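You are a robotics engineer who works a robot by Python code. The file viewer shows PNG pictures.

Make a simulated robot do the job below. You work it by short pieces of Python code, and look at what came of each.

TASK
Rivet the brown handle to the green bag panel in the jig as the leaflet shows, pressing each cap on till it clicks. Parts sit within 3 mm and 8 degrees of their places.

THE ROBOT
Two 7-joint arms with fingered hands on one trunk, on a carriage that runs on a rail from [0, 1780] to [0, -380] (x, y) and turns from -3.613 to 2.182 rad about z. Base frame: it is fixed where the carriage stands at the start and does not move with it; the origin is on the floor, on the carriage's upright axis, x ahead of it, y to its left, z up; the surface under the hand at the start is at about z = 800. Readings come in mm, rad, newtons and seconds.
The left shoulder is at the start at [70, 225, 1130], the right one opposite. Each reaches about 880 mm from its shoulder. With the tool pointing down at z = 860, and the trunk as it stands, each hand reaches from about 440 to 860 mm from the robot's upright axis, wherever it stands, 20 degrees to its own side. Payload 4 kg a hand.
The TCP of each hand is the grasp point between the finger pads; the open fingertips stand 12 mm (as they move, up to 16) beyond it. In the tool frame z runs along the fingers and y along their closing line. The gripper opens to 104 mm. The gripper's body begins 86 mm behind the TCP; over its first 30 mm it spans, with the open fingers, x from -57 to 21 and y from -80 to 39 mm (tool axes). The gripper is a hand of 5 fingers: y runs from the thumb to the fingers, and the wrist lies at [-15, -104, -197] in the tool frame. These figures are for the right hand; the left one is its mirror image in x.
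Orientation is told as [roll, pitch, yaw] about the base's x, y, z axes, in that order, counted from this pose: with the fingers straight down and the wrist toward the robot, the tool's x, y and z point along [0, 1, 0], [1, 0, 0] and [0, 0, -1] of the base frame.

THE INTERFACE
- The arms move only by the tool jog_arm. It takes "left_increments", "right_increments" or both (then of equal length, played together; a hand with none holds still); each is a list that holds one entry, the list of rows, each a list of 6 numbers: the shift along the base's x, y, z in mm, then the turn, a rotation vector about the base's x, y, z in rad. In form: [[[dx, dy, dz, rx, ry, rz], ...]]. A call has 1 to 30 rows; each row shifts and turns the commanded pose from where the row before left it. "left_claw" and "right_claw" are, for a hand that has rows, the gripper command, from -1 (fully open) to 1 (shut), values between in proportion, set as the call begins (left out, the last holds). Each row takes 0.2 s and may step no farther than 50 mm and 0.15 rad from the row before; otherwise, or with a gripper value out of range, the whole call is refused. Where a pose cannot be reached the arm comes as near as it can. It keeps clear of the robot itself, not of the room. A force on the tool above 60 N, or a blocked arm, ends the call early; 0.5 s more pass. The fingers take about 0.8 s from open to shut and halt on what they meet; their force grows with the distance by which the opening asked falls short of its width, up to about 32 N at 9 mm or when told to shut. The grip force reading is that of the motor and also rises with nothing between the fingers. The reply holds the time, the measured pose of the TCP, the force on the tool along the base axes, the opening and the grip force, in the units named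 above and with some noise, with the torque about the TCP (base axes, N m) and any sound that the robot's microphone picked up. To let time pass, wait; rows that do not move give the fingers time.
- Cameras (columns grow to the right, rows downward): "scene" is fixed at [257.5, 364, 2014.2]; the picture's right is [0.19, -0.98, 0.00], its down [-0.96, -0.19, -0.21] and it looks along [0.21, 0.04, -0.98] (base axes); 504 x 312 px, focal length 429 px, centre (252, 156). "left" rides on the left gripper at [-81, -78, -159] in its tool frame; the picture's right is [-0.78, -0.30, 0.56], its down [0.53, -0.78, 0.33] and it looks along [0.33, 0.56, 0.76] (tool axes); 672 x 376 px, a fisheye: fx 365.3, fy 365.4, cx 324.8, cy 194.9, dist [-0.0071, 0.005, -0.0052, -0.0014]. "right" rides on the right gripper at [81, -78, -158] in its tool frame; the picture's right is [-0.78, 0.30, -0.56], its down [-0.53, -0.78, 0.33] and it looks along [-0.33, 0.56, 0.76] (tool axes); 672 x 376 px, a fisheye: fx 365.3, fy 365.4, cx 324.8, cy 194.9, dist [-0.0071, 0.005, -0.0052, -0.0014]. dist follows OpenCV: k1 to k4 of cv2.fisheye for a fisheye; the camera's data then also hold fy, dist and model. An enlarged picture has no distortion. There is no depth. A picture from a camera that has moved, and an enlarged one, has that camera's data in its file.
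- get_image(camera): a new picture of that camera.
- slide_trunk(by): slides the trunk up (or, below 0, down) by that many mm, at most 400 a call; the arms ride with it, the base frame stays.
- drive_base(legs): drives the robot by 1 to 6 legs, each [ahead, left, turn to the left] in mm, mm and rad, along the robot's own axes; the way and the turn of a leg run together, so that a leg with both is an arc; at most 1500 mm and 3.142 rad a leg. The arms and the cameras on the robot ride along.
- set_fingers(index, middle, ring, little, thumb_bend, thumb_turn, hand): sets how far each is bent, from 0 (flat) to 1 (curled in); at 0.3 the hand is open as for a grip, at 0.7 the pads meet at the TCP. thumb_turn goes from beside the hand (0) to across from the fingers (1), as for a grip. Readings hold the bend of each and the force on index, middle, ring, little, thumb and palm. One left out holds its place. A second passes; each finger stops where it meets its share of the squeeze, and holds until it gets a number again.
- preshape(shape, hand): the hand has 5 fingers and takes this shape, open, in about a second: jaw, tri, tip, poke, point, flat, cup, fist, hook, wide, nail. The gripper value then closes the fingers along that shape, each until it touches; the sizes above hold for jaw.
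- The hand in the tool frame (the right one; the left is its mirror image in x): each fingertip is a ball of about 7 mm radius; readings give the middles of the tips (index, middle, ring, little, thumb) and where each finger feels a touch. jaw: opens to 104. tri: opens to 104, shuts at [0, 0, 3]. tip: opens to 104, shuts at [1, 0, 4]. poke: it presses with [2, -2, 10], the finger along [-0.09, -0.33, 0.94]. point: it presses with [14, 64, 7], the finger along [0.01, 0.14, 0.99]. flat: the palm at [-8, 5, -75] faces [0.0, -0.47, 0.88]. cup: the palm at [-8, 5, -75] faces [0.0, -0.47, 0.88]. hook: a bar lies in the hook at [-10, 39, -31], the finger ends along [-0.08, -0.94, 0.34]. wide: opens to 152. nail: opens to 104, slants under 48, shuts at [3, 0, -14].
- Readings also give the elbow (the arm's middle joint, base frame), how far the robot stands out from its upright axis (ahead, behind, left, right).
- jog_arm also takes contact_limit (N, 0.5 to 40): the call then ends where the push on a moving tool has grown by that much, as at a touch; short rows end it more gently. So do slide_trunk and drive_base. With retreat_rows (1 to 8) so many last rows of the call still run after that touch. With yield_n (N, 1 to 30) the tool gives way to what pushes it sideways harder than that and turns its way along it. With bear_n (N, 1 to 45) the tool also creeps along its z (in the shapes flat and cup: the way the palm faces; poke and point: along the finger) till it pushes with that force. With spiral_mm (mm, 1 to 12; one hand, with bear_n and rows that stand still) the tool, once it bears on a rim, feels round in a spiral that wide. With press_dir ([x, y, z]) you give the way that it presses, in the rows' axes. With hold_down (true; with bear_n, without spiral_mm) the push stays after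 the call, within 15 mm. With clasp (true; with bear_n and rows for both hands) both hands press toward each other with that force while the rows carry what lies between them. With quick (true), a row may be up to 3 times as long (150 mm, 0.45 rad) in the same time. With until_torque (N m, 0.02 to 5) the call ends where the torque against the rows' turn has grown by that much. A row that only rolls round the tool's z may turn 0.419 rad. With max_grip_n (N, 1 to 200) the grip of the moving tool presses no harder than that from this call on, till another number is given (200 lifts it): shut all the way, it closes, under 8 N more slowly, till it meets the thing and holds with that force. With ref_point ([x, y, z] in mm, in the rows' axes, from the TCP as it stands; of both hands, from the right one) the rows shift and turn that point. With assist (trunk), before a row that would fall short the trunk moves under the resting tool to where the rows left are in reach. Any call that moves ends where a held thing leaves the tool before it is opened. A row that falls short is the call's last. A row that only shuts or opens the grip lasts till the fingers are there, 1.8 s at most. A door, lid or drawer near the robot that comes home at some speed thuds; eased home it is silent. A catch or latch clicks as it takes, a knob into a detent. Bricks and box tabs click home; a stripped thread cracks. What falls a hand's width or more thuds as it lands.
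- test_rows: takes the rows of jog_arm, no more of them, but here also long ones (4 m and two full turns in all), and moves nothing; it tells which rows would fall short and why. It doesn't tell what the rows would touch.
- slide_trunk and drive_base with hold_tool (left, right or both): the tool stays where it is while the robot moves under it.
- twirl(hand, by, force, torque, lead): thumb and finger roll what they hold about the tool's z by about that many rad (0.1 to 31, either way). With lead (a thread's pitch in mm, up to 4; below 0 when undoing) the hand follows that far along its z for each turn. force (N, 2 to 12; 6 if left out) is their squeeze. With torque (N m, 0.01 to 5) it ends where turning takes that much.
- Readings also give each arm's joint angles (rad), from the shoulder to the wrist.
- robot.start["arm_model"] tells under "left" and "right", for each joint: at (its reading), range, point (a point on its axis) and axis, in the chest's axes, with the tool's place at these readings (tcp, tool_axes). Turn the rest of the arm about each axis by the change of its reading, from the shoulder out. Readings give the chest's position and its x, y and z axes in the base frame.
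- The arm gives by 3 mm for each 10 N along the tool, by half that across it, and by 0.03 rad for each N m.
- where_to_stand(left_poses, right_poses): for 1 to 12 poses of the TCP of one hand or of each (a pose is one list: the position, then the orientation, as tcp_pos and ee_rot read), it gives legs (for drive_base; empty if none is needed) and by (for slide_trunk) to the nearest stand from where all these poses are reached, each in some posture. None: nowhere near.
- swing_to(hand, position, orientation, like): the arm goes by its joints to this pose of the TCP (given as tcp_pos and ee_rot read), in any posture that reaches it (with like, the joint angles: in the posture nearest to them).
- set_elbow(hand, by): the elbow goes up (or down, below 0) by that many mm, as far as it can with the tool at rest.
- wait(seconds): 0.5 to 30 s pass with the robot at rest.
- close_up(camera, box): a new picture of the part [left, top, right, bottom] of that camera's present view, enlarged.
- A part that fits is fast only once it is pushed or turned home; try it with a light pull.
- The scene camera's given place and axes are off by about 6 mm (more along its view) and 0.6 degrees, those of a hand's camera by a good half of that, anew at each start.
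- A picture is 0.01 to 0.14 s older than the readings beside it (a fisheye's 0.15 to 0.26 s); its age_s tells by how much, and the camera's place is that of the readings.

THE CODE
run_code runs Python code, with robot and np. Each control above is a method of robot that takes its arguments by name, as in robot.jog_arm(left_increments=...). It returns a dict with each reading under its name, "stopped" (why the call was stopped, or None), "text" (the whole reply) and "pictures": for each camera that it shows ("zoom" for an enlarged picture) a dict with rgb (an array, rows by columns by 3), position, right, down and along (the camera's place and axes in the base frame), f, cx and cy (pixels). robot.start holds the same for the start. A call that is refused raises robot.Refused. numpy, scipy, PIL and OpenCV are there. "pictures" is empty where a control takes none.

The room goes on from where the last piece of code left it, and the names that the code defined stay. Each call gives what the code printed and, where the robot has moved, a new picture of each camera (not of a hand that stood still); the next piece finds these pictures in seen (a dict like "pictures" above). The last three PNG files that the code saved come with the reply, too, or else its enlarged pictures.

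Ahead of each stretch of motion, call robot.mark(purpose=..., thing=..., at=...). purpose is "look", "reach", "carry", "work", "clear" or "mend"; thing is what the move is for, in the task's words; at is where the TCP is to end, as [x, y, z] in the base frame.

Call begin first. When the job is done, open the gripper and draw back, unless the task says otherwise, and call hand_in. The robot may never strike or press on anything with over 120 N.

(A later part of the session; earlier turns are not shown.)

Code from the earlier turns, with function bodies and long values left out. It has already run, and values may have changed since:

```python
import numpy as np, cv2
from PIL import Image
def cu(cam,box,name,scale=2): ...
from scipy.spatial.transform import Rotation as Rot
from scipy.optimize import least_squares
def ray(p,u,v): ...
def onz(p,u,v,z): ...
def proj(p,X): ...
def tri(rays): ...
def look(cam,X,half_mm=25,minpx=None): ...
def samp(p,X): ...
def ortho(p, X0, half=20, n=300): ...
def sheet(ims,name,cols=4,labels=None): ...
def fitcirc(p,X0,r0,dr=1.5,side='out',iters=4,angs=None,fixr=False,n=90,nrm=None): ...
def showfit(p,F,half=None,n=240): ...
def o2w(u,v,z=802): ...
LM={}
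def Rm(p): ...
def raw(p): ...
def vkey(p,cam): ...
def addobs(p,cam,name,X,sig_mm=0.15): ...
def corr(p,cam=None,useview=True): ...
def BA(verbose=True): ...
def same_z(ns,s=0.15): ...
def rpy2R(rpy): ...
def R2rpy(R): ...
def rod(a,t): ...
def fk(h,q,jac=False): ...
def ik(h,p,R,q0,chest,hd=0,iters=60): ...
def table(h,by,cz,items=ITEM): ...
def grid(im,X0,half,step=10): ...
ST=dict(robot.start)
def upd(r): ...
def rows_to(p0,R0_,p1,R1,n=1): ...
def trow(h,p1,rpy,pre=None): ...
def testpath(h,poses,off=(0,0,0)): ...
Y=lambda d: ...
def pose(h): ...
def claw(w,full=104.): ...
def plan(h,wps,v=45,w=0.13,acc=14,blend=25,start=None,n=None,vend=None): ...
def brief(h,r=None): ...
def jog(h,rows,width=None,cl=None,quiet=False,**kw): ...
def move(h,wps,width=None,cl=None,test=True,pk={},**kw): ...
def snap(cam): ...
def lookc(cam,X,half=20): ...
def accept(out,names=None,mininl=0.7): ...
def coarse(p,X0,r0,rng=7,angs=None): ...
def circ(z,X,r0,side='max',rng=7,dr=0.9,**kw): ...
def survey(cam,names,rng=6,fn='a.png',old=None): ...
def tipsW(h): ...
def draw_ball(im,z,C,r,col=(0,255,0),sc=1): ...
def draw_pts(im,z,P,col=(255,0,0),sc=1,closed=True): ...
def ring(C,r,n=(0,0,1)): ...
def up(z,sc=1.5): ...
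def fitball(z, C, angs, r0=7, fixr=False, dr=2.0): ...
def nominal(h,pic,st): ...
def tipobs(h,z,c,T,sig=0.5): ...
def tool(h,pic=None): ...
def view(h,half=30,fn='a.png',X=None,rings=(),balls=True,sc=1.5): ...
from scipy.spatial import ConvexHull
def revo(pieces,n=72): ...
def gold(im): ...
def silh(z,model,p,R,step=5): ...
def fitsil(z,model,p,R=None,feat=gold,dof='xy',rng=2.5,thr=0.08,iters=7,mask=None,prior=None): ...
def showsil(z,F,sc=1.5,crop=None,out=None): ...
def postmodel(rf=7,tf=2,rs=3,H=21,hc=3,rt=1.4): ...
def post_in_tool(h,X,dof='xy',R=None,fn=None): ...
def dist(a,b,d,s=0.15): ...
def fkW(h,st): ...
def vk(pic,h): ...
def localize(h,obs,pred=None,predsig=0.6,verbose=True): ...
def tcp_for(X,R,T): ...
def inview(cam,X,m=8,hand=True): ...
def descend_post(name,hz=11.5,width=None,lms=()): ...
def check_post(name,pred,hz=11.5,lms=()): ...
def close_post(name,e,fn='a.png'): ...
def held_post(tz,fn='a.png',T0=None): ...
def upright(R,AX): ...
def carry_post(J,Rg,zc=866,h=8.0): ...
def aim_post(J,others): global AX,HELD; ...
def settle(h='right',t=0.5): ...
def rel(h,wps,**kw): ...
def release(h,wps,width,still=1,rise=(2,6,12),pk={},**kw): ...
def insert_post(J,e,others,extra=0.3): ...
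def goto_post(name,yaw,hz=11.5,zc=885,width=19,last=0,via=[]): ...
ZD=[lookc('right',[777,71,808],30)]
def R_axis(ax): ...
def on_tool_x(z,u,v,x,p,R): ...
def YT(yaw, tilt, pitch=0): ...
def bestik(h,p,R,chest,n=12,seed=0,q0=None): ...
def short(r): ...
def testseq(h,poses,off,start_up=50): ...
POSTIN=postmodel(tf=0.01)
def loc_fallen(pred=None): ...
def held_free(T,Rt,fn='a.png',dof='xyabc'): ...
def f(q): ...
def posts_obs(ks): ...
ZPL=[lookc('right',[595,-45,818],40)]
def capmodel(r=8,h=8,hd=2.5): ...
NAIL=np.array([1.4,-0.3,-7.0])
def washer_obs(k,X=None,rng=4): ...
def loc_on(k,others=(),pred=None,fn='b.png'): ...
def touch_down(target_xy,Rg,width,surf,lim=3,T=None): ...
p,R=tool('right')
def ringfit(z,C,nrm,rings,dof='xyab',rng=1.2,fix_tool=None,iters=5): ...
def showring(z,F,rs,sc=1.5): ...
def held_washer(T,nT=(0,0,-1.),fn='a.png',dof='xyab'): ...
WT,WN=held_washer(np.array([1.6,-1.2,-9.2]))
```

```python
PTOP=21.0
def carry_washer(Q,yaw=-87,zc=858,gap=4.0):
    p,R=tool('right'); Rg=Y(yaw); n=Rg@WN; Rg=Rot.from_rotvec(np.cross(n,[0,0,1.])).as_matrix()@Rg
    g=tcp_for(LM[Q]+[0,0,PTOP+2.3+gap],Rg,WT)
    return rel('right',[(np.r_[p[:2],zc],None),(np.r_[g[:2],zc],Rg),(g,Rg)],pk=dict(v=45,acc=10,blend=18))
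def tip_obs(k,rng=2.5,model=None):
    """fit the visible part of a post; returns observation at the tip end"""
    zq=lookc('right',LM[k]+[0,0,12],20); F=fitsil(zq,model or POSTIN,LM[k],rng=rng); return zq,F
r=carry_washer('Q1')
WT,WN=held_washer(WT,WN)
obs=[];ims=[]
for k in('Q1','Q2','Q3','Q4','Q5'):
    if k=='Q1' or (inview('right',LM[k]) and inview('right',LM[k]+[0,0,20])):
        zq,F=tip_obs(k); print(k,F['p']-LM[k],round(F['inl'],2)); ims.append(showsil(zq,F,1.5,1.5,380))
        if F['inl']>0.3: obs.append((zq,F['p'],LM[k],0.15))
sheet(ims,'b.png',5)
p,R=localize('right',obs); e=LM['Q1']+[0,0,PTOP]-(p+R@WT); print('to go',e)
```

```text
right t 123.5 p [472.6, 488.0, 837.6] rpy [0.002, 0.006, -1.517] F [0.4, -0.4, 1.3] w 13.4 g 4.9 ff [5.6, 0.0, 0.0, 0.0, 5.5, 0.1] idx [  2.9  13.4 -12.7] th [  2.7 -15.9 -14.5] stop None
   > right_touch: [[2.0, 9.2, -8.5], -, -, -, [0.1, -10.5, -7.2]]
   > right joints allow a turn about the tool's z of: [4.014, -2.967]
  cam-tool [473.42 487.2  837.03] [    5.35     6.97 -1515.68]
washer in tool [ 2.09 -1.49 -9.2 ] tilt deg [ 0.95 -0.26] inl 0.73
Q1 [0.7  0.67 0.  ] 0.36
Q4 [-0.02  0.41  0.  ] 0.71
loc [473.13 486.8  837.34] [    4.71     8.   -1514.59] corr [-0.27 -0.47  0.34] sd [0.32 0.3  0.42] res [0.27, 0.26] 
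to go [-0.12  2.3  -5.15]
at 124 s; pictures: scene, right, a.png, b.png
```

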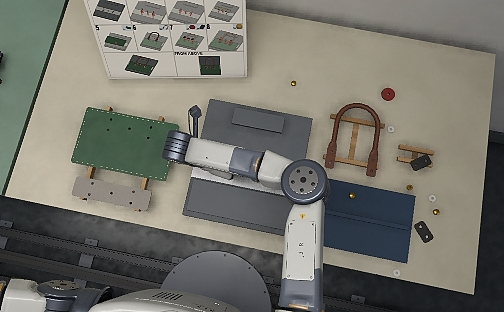

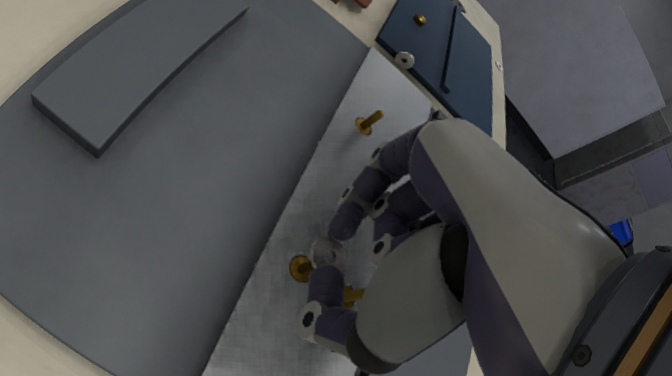

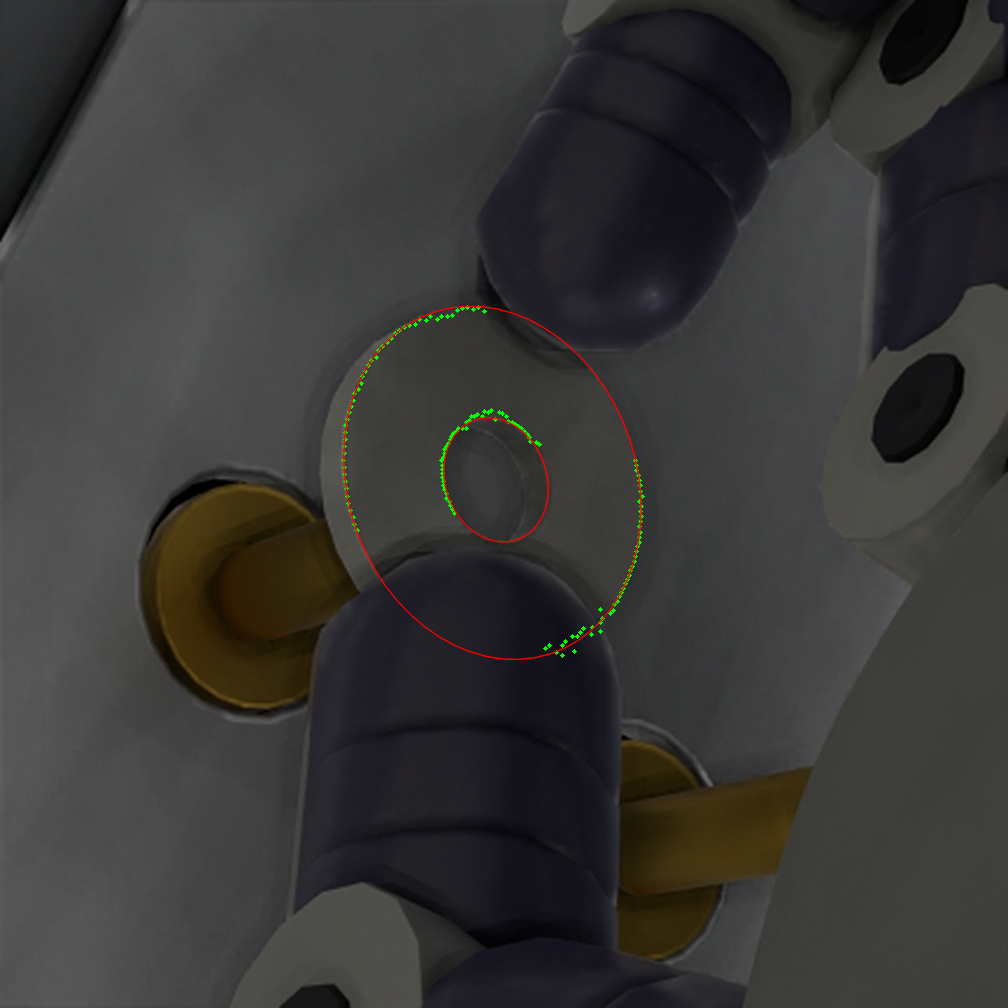

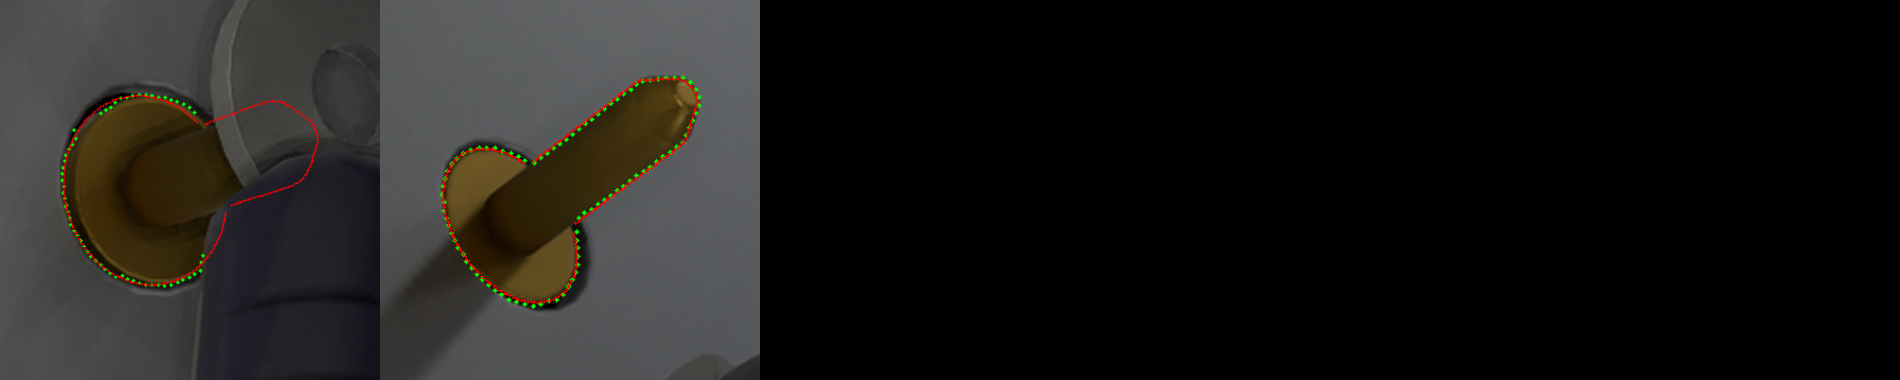

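```python
def thread(e,depth=10,lim=2):
    H=-e[2]+depth; rows=[[e[0],e[1],-0.5,0,0,0],[0,0,-1.5,0,0,0]]; H-=2
    n=int(np.ceil(H/2.6)); rows+=[[0,0,-H/n,0,0,0]]*n
    r=jog('right',rows,contact_limit=lim); snap('right')
    p,R=tool('right'); return view('right',half=25,fn='a.png',X=p+[0,0,8],balls=False)
z=thread(np.array([-0.25,1.5,e[2]]),depth=11)
```

```text
right t 126.2 p [474.9, 490.2, 821.3] rpy [0.003, 0.005, -1.517] F [-0.5, 0.5, 0.7] w 14.8 g 3.1 ff [3.6, 0.0, 0.0, 0.0, 3.6, 0.0] idx [  2.2  12.8 -14.4] th [  2.9 -16.5 -15.1] stop None
   > right_touch: [[0.6, 7.6, -7.2], -, -, -, [0.7, -10.3, -7.5]]
   > right joints allow a turn about the tool's z of: [3.491, -2.967]
at 126 s; pictures: scene, right, a.png
```

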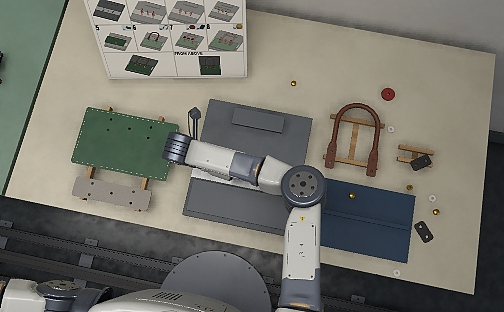

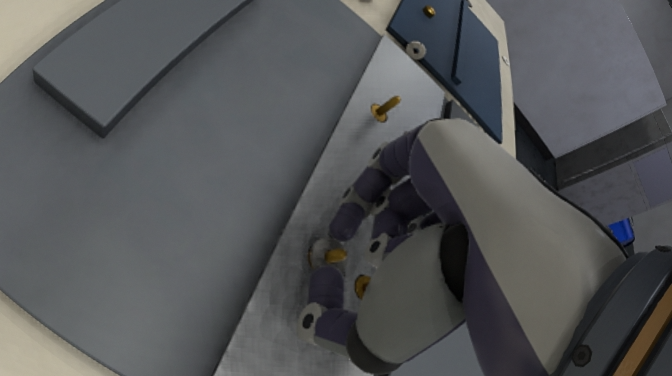

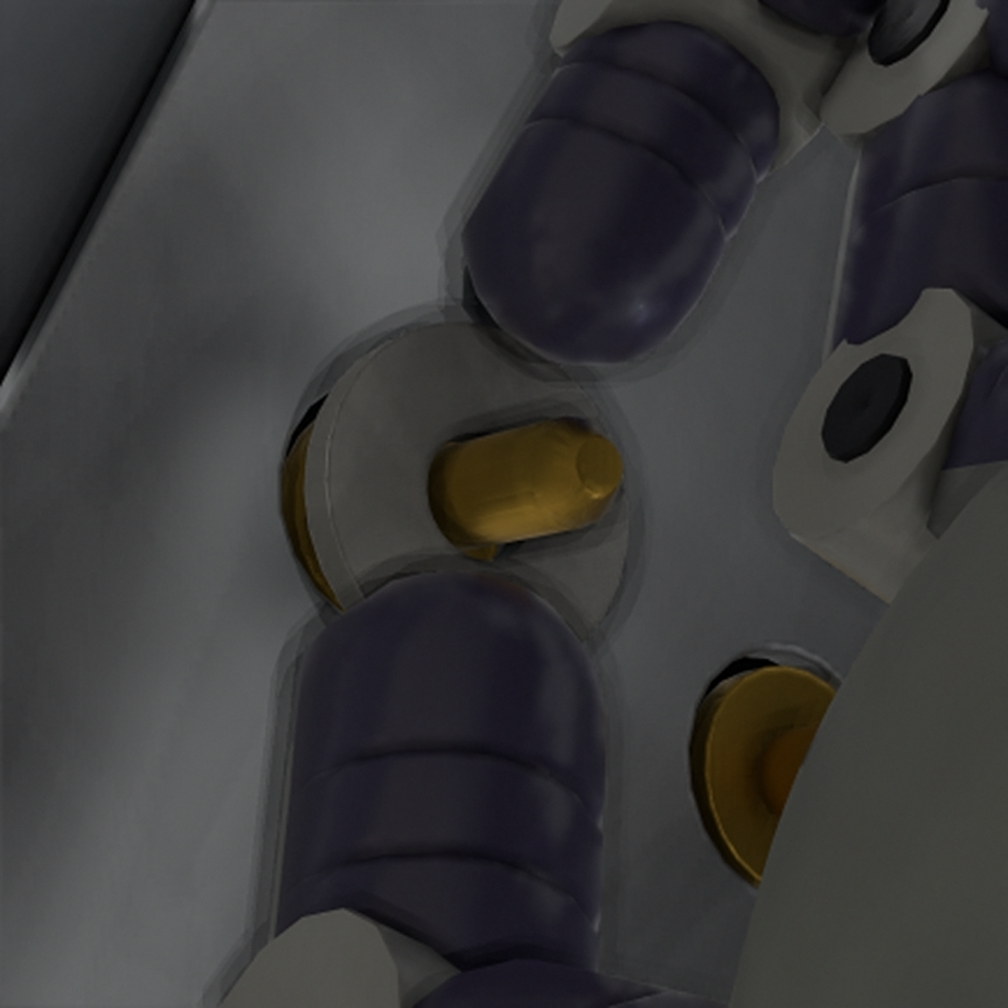

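```python
def goto_flat(X,yaw,width,surf=800.2,gap=4.5,zc=868,thing='washer',via=[],T=None):
    T=NAIL if T is None else T
    Rg=Y(yaw); g=tcp_for([X[0],X[1],surf+gap],Rg,T); p,R=tool('right')
    robot.mark(purpose='reach',thing=thing,at=[float(x) for x in g-[0,0,gap]])
    return release('right',[(np.r_[p[:2],zc],None)]+via+[(np.r_[g[:2],zc],Rg),(g,Rg)],width,still=2,rise=(3,8,14),pk=dict(v=46,acc=11,blend=26))
r=goto_flat(LM['W1'],-10,28)
p,R=loc_on('W1',['H1','H3']); print('washer in tool',(LM['W1']-p)@R)
snap('scene'); zs=lookc('scene',[460,430,822],45); Image.fromarray(up(zs,2)).save('c.png')
```

```text
right t 131.7 p [677.3, 41.9, 800.0] rpy [0.004, -0.002, -0.18] F [-0.2, 1.6, -0.2] w 27.6 g 0.1 ff [0.1, 0.0, 0.1, 0.0, 0.1, 0.0] idx [  2.   20.6 -14.7] th [  1.5 -22.3 -15. ] stop None
   > right joints allow a turn about the tool's z of: [1.571, 0.0]
  cam-tool [675.85  42.79 798.11] [   4.88    1.2  -179.97]
W1 [-1.46 -0.12  0.  ] 9.88 0.99
loc [677.    43.37 798.89] [   3.88   -0.33 -180.19] corr [0.96 0.79 0.58] sd [0.35 0.43 0.61] res [0.01] 
washer in tool [ 0.5   0.26 -3.59]
at 132 s; pictures: scene, right, b.png, c.png
```

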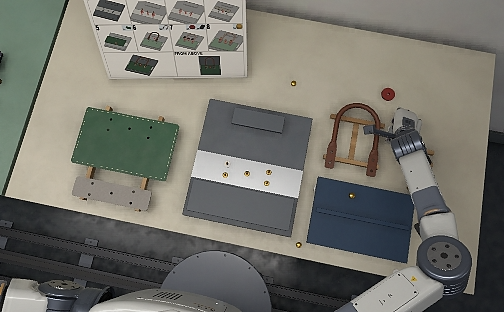

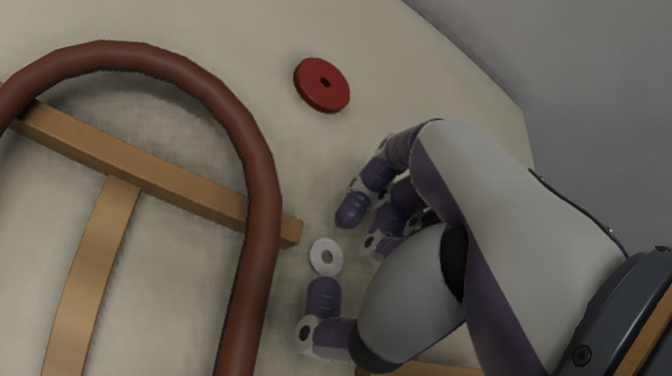

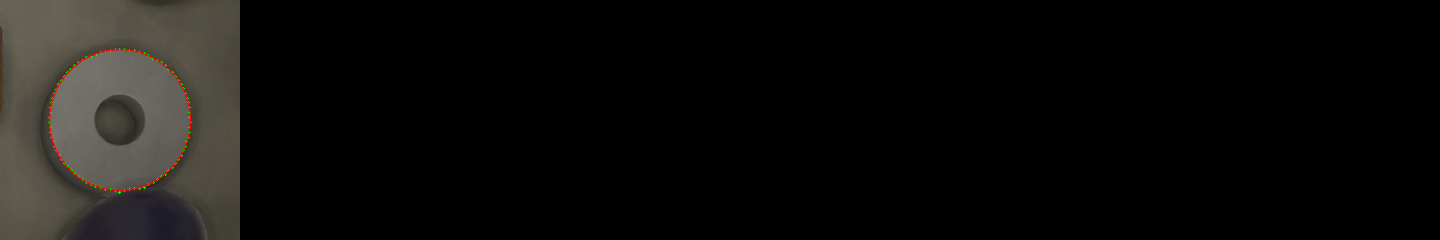

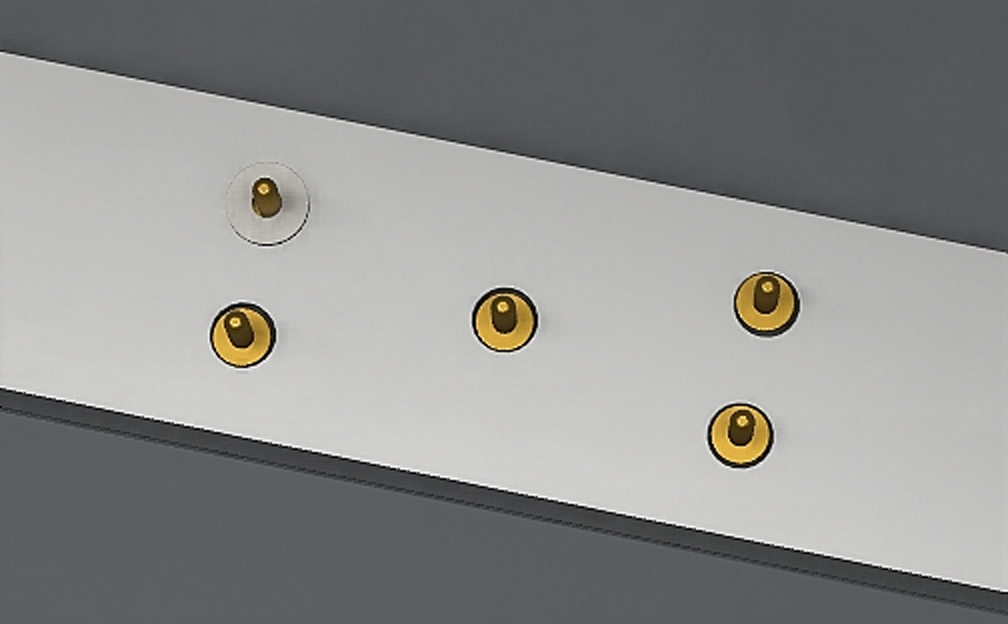

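```python
ZD.append(lookc('right',[777,71,808],30)); ZH=[lookc('right',[680,130,820],90)]
NAIL=np.array([1.2,-0.7,-7.0])
def grab_flat(X,surf=800.2,grip=5,lift=2):
    p,R=tool('right'); g=tcp_for([X[0],X[1],surf],R,NAIL); d=g-p; H=-d[2]
    rows=[[d[0],d[1],-min(1.5,H/3),0,0,0]]; H-=min(1.5,H/3); n=int(np.ceil((H+2.5)/1.6)); rows+=[[0,0,-(H+2.5)/n,0,0,0]]*n
    jog('right',rows,contact_limit=2.5)
    jog('right',[[0]*6]*4,cl=1,max_grip_n=grip,bear_n=3)
    if lift: jog('right',[[0,0,8,0,0,0]]*lift,quiet=True)
    settle(); brief('right')
robot.mark(purpose='reach',thing='washer',at=[677,43,793])
grab_flat(LM['W1'])
WT,WN=held_washer(np.array([1.3,-1.2,-9.2]))
```

```text
right t 134.2 p [677.9, 43.9, 794.0] rpy [0.004, -0.002, -0.18] F [-0.8, 0.7, 0.8] w 27.7 g 0.1 ff [0.5, 0.1, 0.0, 0.1, 0.0, 0.0] idx [  2.   20.6 -14.7] th [  1.5 -22.3 -15. ] stop stopped in row 6 (right hand): the force on the tool changed by as much as was asked; the commanded pose now lies on the row's line, as far along as the tool got
   > right_touch: [[5.8, 17.3, -7.2], -, -, -, -]
   > right joints allow a turn about the tool's z of: [1.571, 0.0]
   > stopped in row 6 (right hand): the force on the tool changed by as much as was asked; the commanded pose now lies on the row's line, as far along as the tool got
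right t 136.4 p [677.7, 44.1, 794.4] rpy [0.004, -0.004, -0.18] F [0.7, -1.0, 2.3] w 13.9 g 5.0 ff [8.1, 0.0, 0.0, 0.1, 6.5, 0.0] idx [  2.9  13.5 -12.6] th [  4.2 -16.2 -15. ] stop None
   > left_mean force: [-0.06, -0.17, 0.36]
   > right_mean force: [0.02, -0.43, 3.28]
   > right_touch: [[2.0, 8.8, -6.7], -, -, -, [1.0, -11.0, -7.1]]
   > right joints allow a turn about the tool's z of: [1.571, 0.0]
right t 137.8 p [676.7, 40.9, 809.5] rpy [0.003, 0.001, -0.181] F [-0.2, -0.1, 0.4] w 13.9 g 3.1 ff [4.0, 0.1, 0.1, 0.0, 3.9, 0.0] idx [  2.9  13.5 -12.6] th [  4.2 -16.2 -15. ] stop None
washer in tool [ 1.36 -1.66 -9.2 ] tilt deg [-0.08 -0.27] inl 0.79
at 138 s; pictures: scene, right, a.png
```

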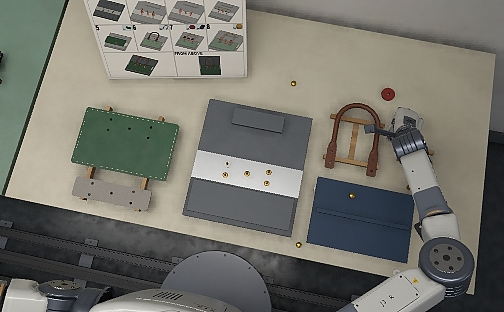

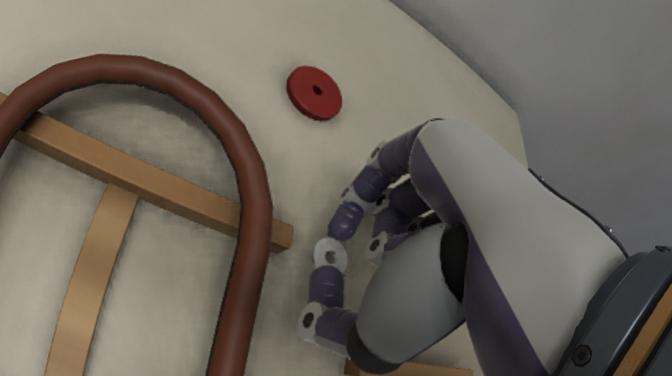

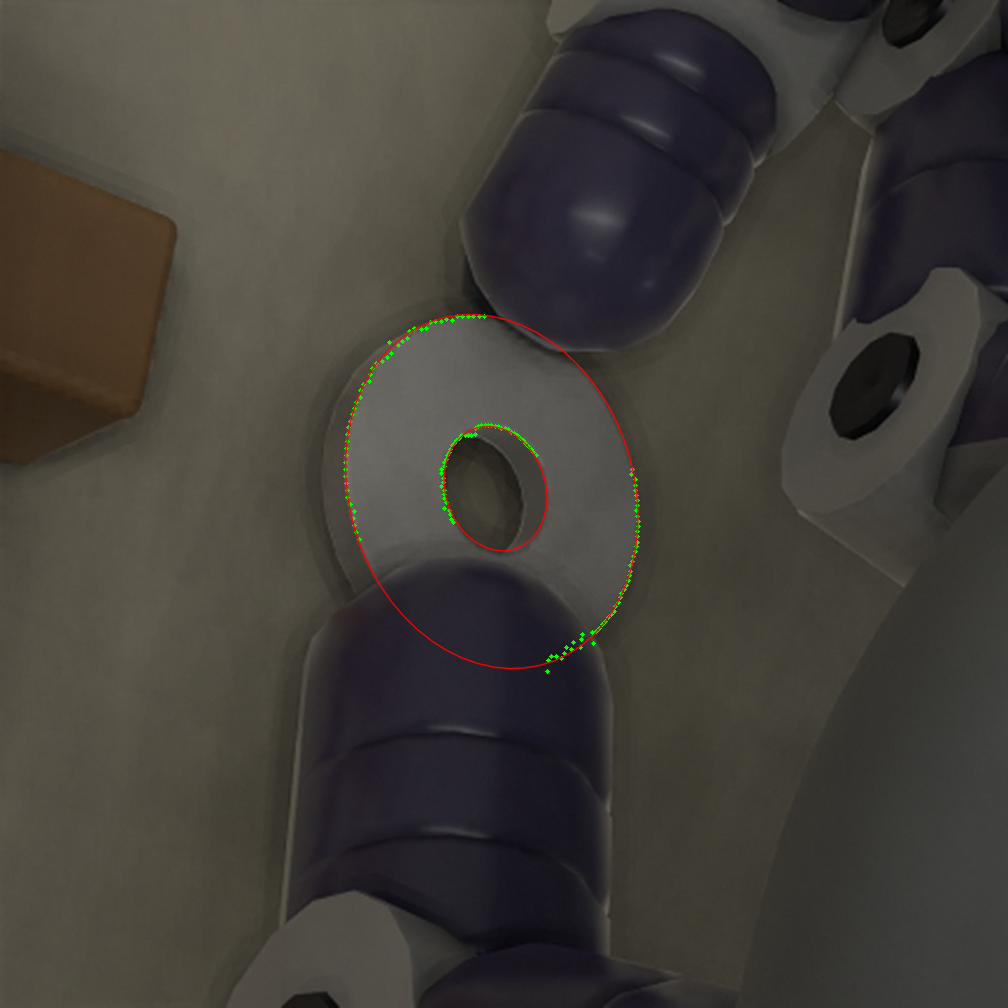

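```python
POSTIN=postmodel(tf=0.4)
def shank(z0): return revo([[(3,z0),(3,18),(1.4,21)]])
COVER={'Q1':2.3}
def aim_at(Q,T,ztarget=PTOP,extra=()):
    obs=[];ims=[]
    for k in('Q1','Q2','Q3','Q4','Q5'):
        if k==Q or (inview('right',LM[k]+[0,0,COVER.get(k,0)]) and inview('right',LM[k]+[0,0,20])):
            zq,F=tip_obs(k,model=shank(COVER[k]) if k in COVER else POSTIN); print(k,F['p']-LM[k],round(F['inl'],2)); ims.append(showsil(zq,F,1.5,1.5,380))
            h=0 if k==Q and k not in COVER else 12
            if F['inl']>0.25: obs.append((zq,F['p']+[0,0,h],LM[k]+[0,0,h],0.15 if k==Q else 0.25))
    if extra:
        o=survey('right',extra,fn='c.png'); obs+=[(o[k][0],o[k][1]['c'],LM[k],0.25) for k in o if o[k][1]['inl']>0.7]
    sheet(ims,'b.png',5)
    p,R=localize('right',obs); e=LM[Q]+[0,0,ztarget]-(p+R@T); print('to go',e); return e
r=carry_washer('Q2')
WT,WN=held_washer(WT,WN); e=aim_at('Q2',WT)
```

```text
right t 141.7 p [440.7, 488.7, 839.2] rpy [-0.003, 0.0, -1.517] F [0.1, -0.1, -0.3] w 14.0 g 3.2 ff [3.9, 0.0, 0.0, 0.0, 3.7, 0.0] idx [  3.9  12.3 -13.6] th [  2.3 -17.5 -15.3] stop None
   > right_touch: [[1.9, 7.8, -7.3], -, -, -, [0.9, -12.4, -7.1]]
   > right joints allow a turn about the tool's z of: [3.316, -2.967]
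  cam-tool [442.75 489.9  839.35] [   -2.3      3.08 -1518.11]
washer in tool [ 1.78 -1.99 -9.2 ] tilt deg [-0.5   0.23] inl 0.74
Q1 [1.45 1.91 0.  ] 0.49
Q2 [1.31 0.78 0.  ] 0.45
Q3 [1.28 0.97 0.  ] 0.62
Q4 [0.74 0.45 0.  ] 0.77
Q5 [1.15 0.97 0.  ] 0.83
loc [441.47 488.87 839.26] [   -2.3      2.65 -1517.29] corr [-1.35 -0.89 -0.12] sd [0.29 0.28 0.39] res [0.86, 0.21, 0.07, 0.48, 0.02] 
to go [-0.47 -0.08 -7.14]
at 142 s; pictures: scene, right, a.png, b.png
```

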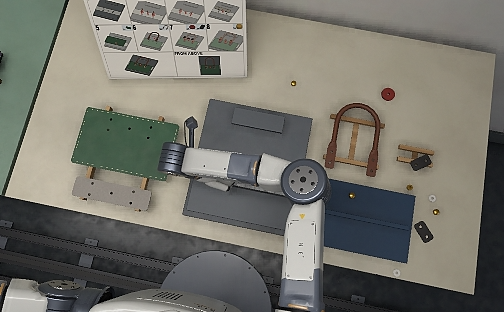

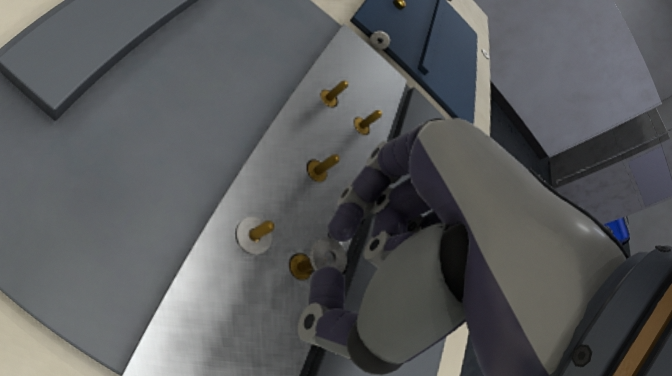

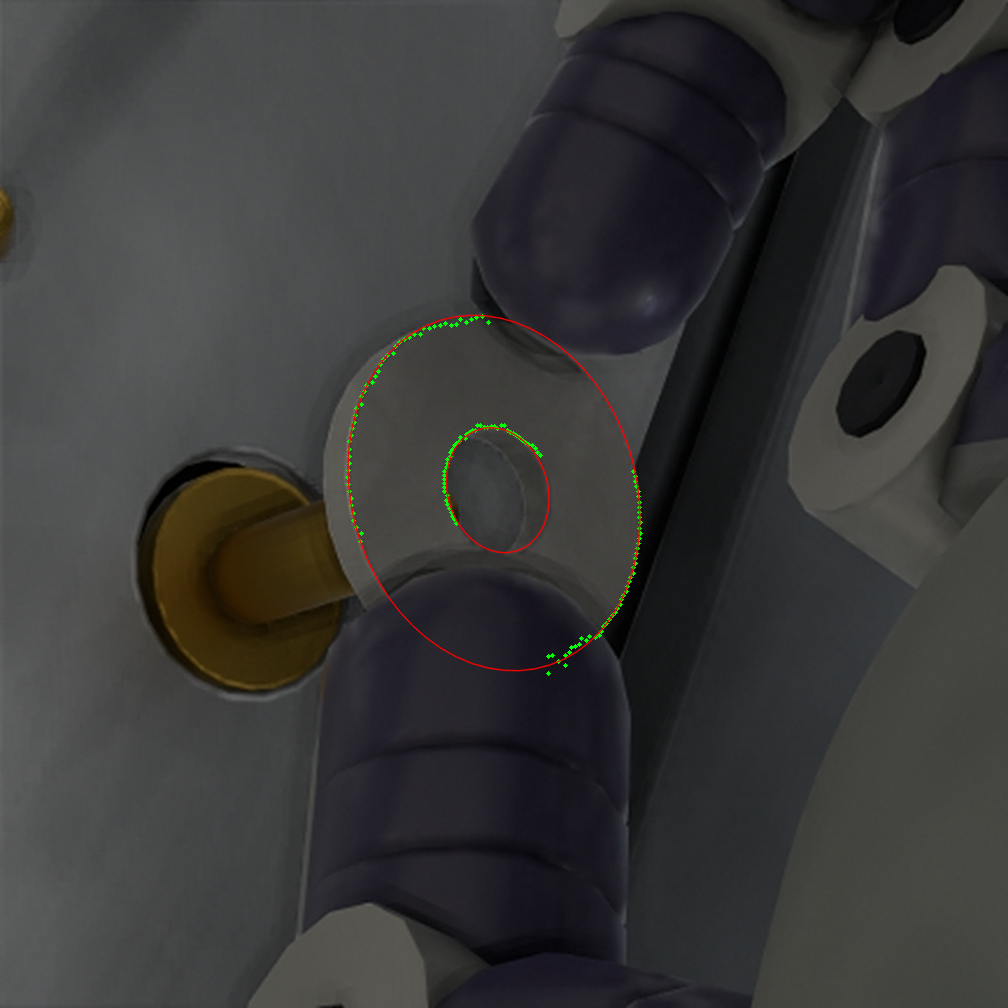

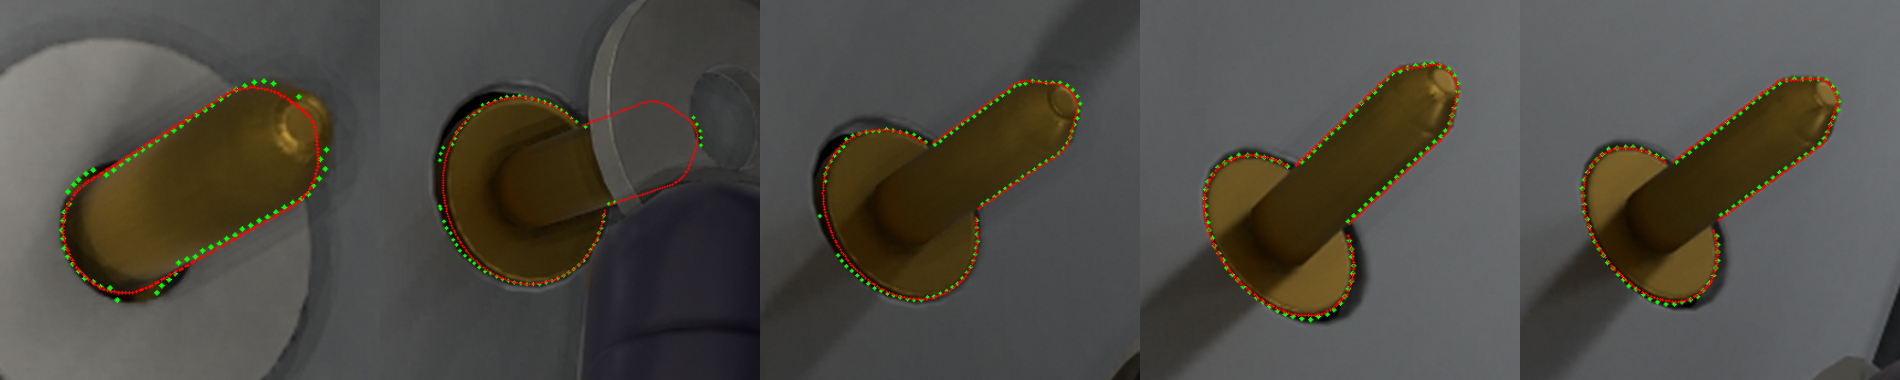

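```python
z=thread(np.array([-0.4,-0.4,e[2]]),depth=12); Image.open('a.png').save('c.png')
if ST['stopped'] is None:
    COVER['Q2']=2.3
    r=goto_flat(LM['W3'],-38,28)
    p,R=loc_on('W3',['W2'][:0]); print('washer in tool',(LM['W3']-p)@R)
```

```text
right t 144.5 p [440.4, 487.0, 819.6] rpy [-0.003, 0.0, -1.517] F [0.7, 0.3, -0.2] w 14.0 g 3.0 ff [3.9, 0.0, 0.0, 0.1, 3.8, 0.0] idx [  3.9  12.3 -13.6] th [  2.3 -17.5 -15.3] stop None
   > right_touch: [[2.4, 7.7, -7.2], -, -, -, [0.9, -11.9, -7.2]]
   > right joints allow a turn about the tool's z of: [3.84, -2.967]
right t 150.5 p [498.4, -100.0, 797.3] rpy [-0.005, -0.002, -0.666] F [-0.4, -0.1, -0.1] w 28.5 g 0.1 ff [0.0, 0.0, 0.0, 0.1, 0.1, 0.1] idx [  1.3  21.3 -14.1] th [  1.4 -22.1 -15.5] stop None
   > right joints allow a turn about the tool's z of: [2.443, -0.349]
  cam-tool [497.76 -99.05 796.84] [  -2.98    1.29 -664.09]
W3 [-0.11  0.82  0.  ] 9.91 0.98
loc [497.84 -99.52 797.33] [  -3.47   -0.18 -664.4 ] corr [-0.02 -0.26  0.33] sd [0.26 0.49 0.61] res [0.01] 
washer in tool [ 1.35 -0.38 -5.18]
at 151 s; pictures: scene, right, a.png, c.png, b.png
```

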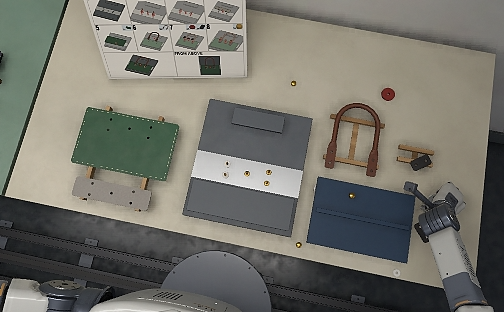

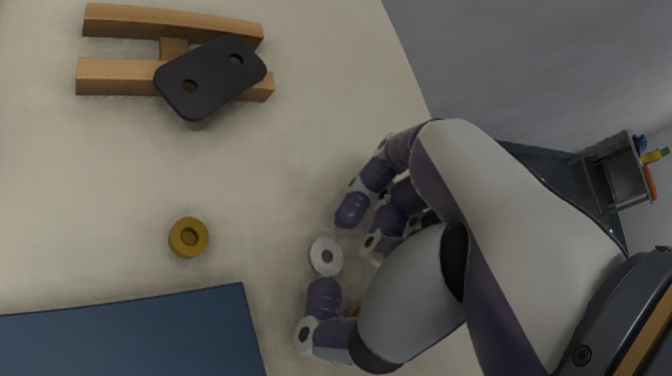

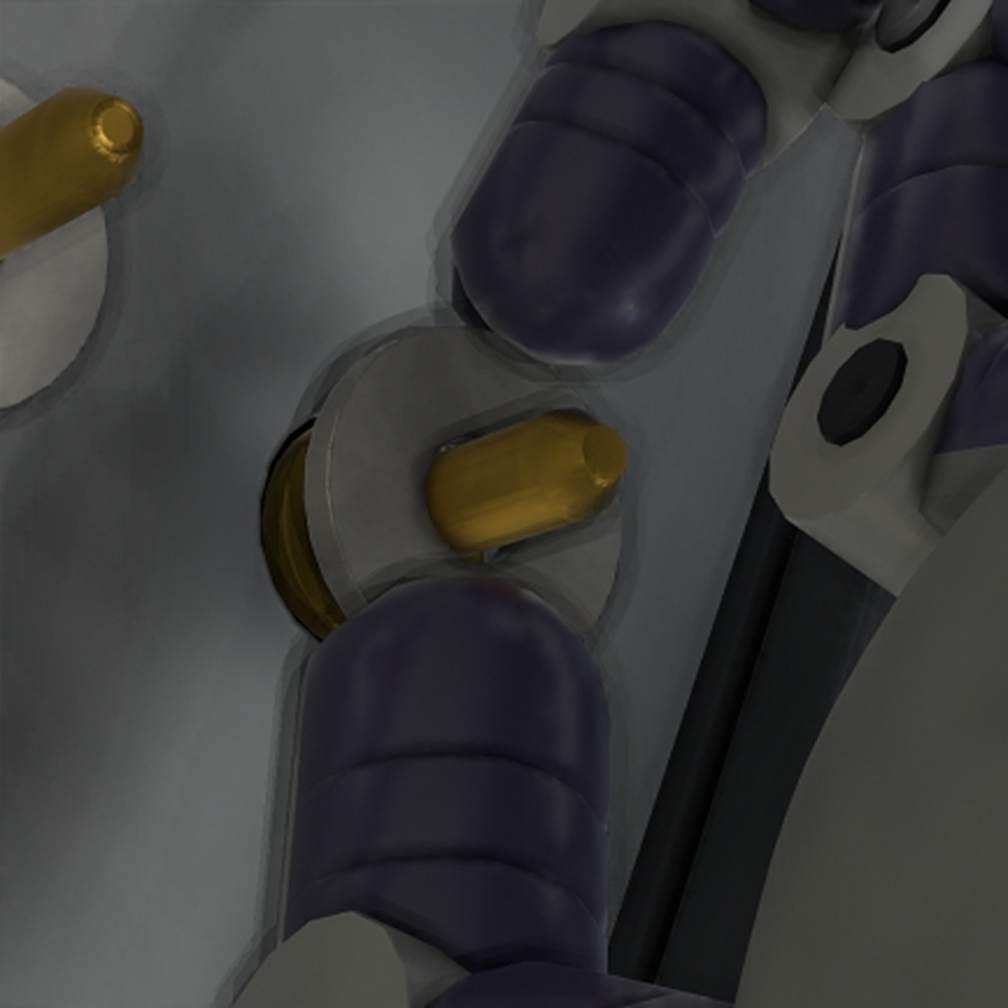

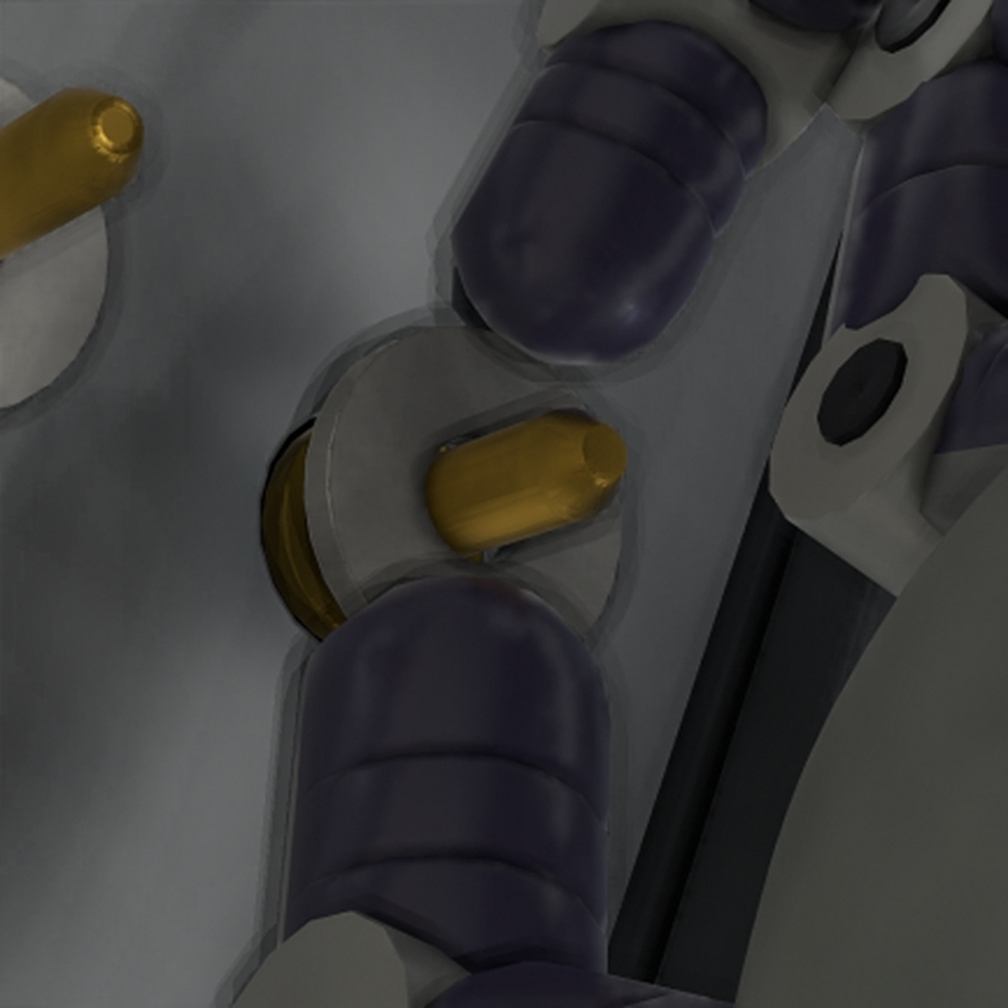

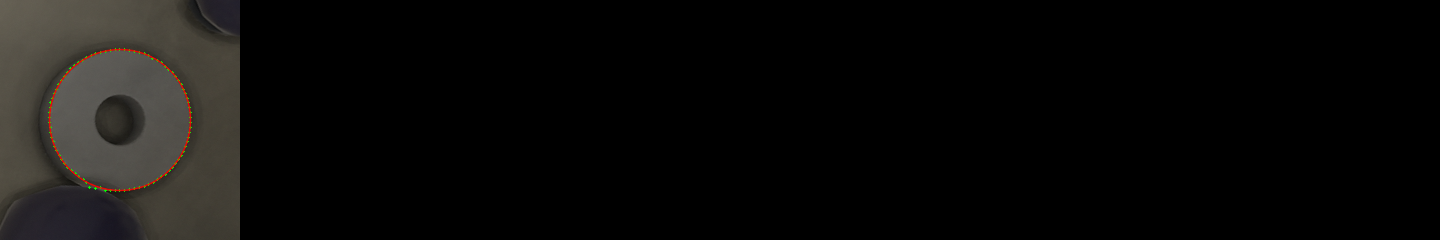

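```python
ZPL.append(lookc('right',[595,-45,818],40))
snap('scene'); zs=lookc('scene',[460,430,822],45); Image.fromarray(up(zs,2)).save('d.png')
def silh(z,model,p,R,step=5):
    hs=[];out=[]
    for M in model:
        uv=proj(z,p+M@R.T); h=ConvexHull(uv).vertices; hs.append((M[h],uv[h]))
    for i,(M,uv) in enumerate(hs):
        d=np.roll(uv,-1,0)-uv; L=np.linalg.norm(d,axis=1); s=np.r_[0,np.cumsum(L)]
        ss=np.arange(0,s[-1],step); k=np.searchsorted(s,ss,'right')-1; f=((ss-s[k])/L[k])[:,None]
        P=M[k]*(1-f)+np.roll(M,-1,0)[k]*f; N=np.c_[d[k,1],-d[k,0]]/L[k,None]; U=proj(z,p+P@R.T)
        keep=P[:,2]>getattr(model,'zmin',-1e9)
        for j,(_,uv2) in enumerate(hs):
            if j!=i:
                c=uv2.astype(np.float32); keep&=np.array([cv2.pointPolygonTest(c,(float(u[0]),float(u[1])),True)<-3 for u in U])
        out.append((P[keep],N[keep]))
    return np.concatenate([o[0] for o in out]),np.concatenate([o[1] for o in out])
class ML(list): pass
def shank(z0):
    m=ML(revo([[(3,z0),(3,18),(1.4,21)]])); m.zmin=z0+2; return m
grab_flat(LM['W3'])
WT,WN=held_washer(np.array([1.3,-1.5,-9.2]))
if min(ST['right_finger forces'][0],ST['right_finger forces'][4])>2 and abs(WT[0]-1.5)<2:
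    robot.mark(purpose='carry',thing='washer',at=[458,430,821])
    r=carry_washer('Q3',yaw=-80)
    WT,WN=held_washer(WT,WN); e=aim_at('Q3',WT)
```

```text
right t 152.7 p [497.4, -100.7, 792.7] rpy [-0.005, -0.002, -0.666] F [0.1, -0.3, 0.3] w 28.2 g 0.1 ff [0.9, 0.0, 0.1, 0.0, 0.0, 0.1] idx [  1.3  21.3 -14.1] th [  1.4 -22.1 -15.5] stop stopped in row 5 (right hand): the force on the tool changed by as much as was asked; the commanded pose now lies on the row's line, as far along as the tool got
   > right_touch: [[6.0, 16.7, -6.3], -, -, -, -]
   > right joints allow a turn about the tool's z of: [2.443, -0.349]
   > stopped in row 5 (right hand): the force on the tool changed by as much as was asked; the commanded pose now lies on the row's line, as far along as the tool got
right t 154.9 p [497.2, -100.3, 792.6] rpy [-0.003, -0.004, -0.666] F [-0.1, -0.2, 4.1] w 14.1 g 4.8 ff [8.1, 0.0, 0.1, 0.0, 7.0, 0.0] idx [  2.7  13.3 -13.9] th [  3.1 -15.9 -14.4] stop None
   > left_mean force: [0.19, 0.03, -0.15]
   > right_mean force: [-0.5, -0.08, 3.08]
   > right_touch: [[2.1, 9.0, -7.6], -, -, -, [0.9, -10.6, -7.8]]
   > right joints allow a turn about the tool's z of: [2.443, -0.349]
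right t 156.3 p [498.1, -101.3, 806.6] rpy [-0.005, -0.002, -0.666] F [-0.4, -0.5, -0.2] w 13.5 g 5.0 ff [5.0, 0.0, 0.0, 0.1, 4.8, 0.0] idx [  2.4  13.8 -13.5] th [  3.1 -15.9 -14.4] stop None
washer in tool [ 2.28 -1.59 -9.2 ] tilt deg [0.34 2.64] inl 0.69
right t 160.4 p [457.4, 428.8, 838.5] rpy [0.038, 0.02, -1.396] F [-0.2, -0.2, 0.5] w 13.4 g 4.7 ff [4.6, 0.0, 0.0, 0.0, 4.7, 0.0] idx [  2.4  13.8 -13.5] th [  3.1 -15.9 -14.4] stop None
   > right_touch: [[0.0, 8.9, -6.4], -, -, -, [1.0, -10.4, -7.0]]
   > right joints allow a turn about the tool's z of: [3.491, -2.618]
  cam-tool [456.5  431.33 838.8 ] [   38.14    22.42 -1396.29]
washer in tool [ 3.37 -2.69 -9.13] tilt deg [ 9.06 -1.8 ] inl 0.44
Q1 [0.1  1.53 0.  ] 0.58
Q3 [0.25 1.57 0.  ] 0.45
Q4 [-0.63  0.86  0.  ] 0.89
loc [456.44 429.82 838.66] [   38.19    22.05 -1395.22] corr [-0.17 -1.39 -0.17] sd [0.29 0.3  0.45] res [0.07, 0.24, 0.65] 
to go [-0.23 -2.31 -6.54]
at 161 s; pictures: scene, right, d.png, a.png, b.png
```

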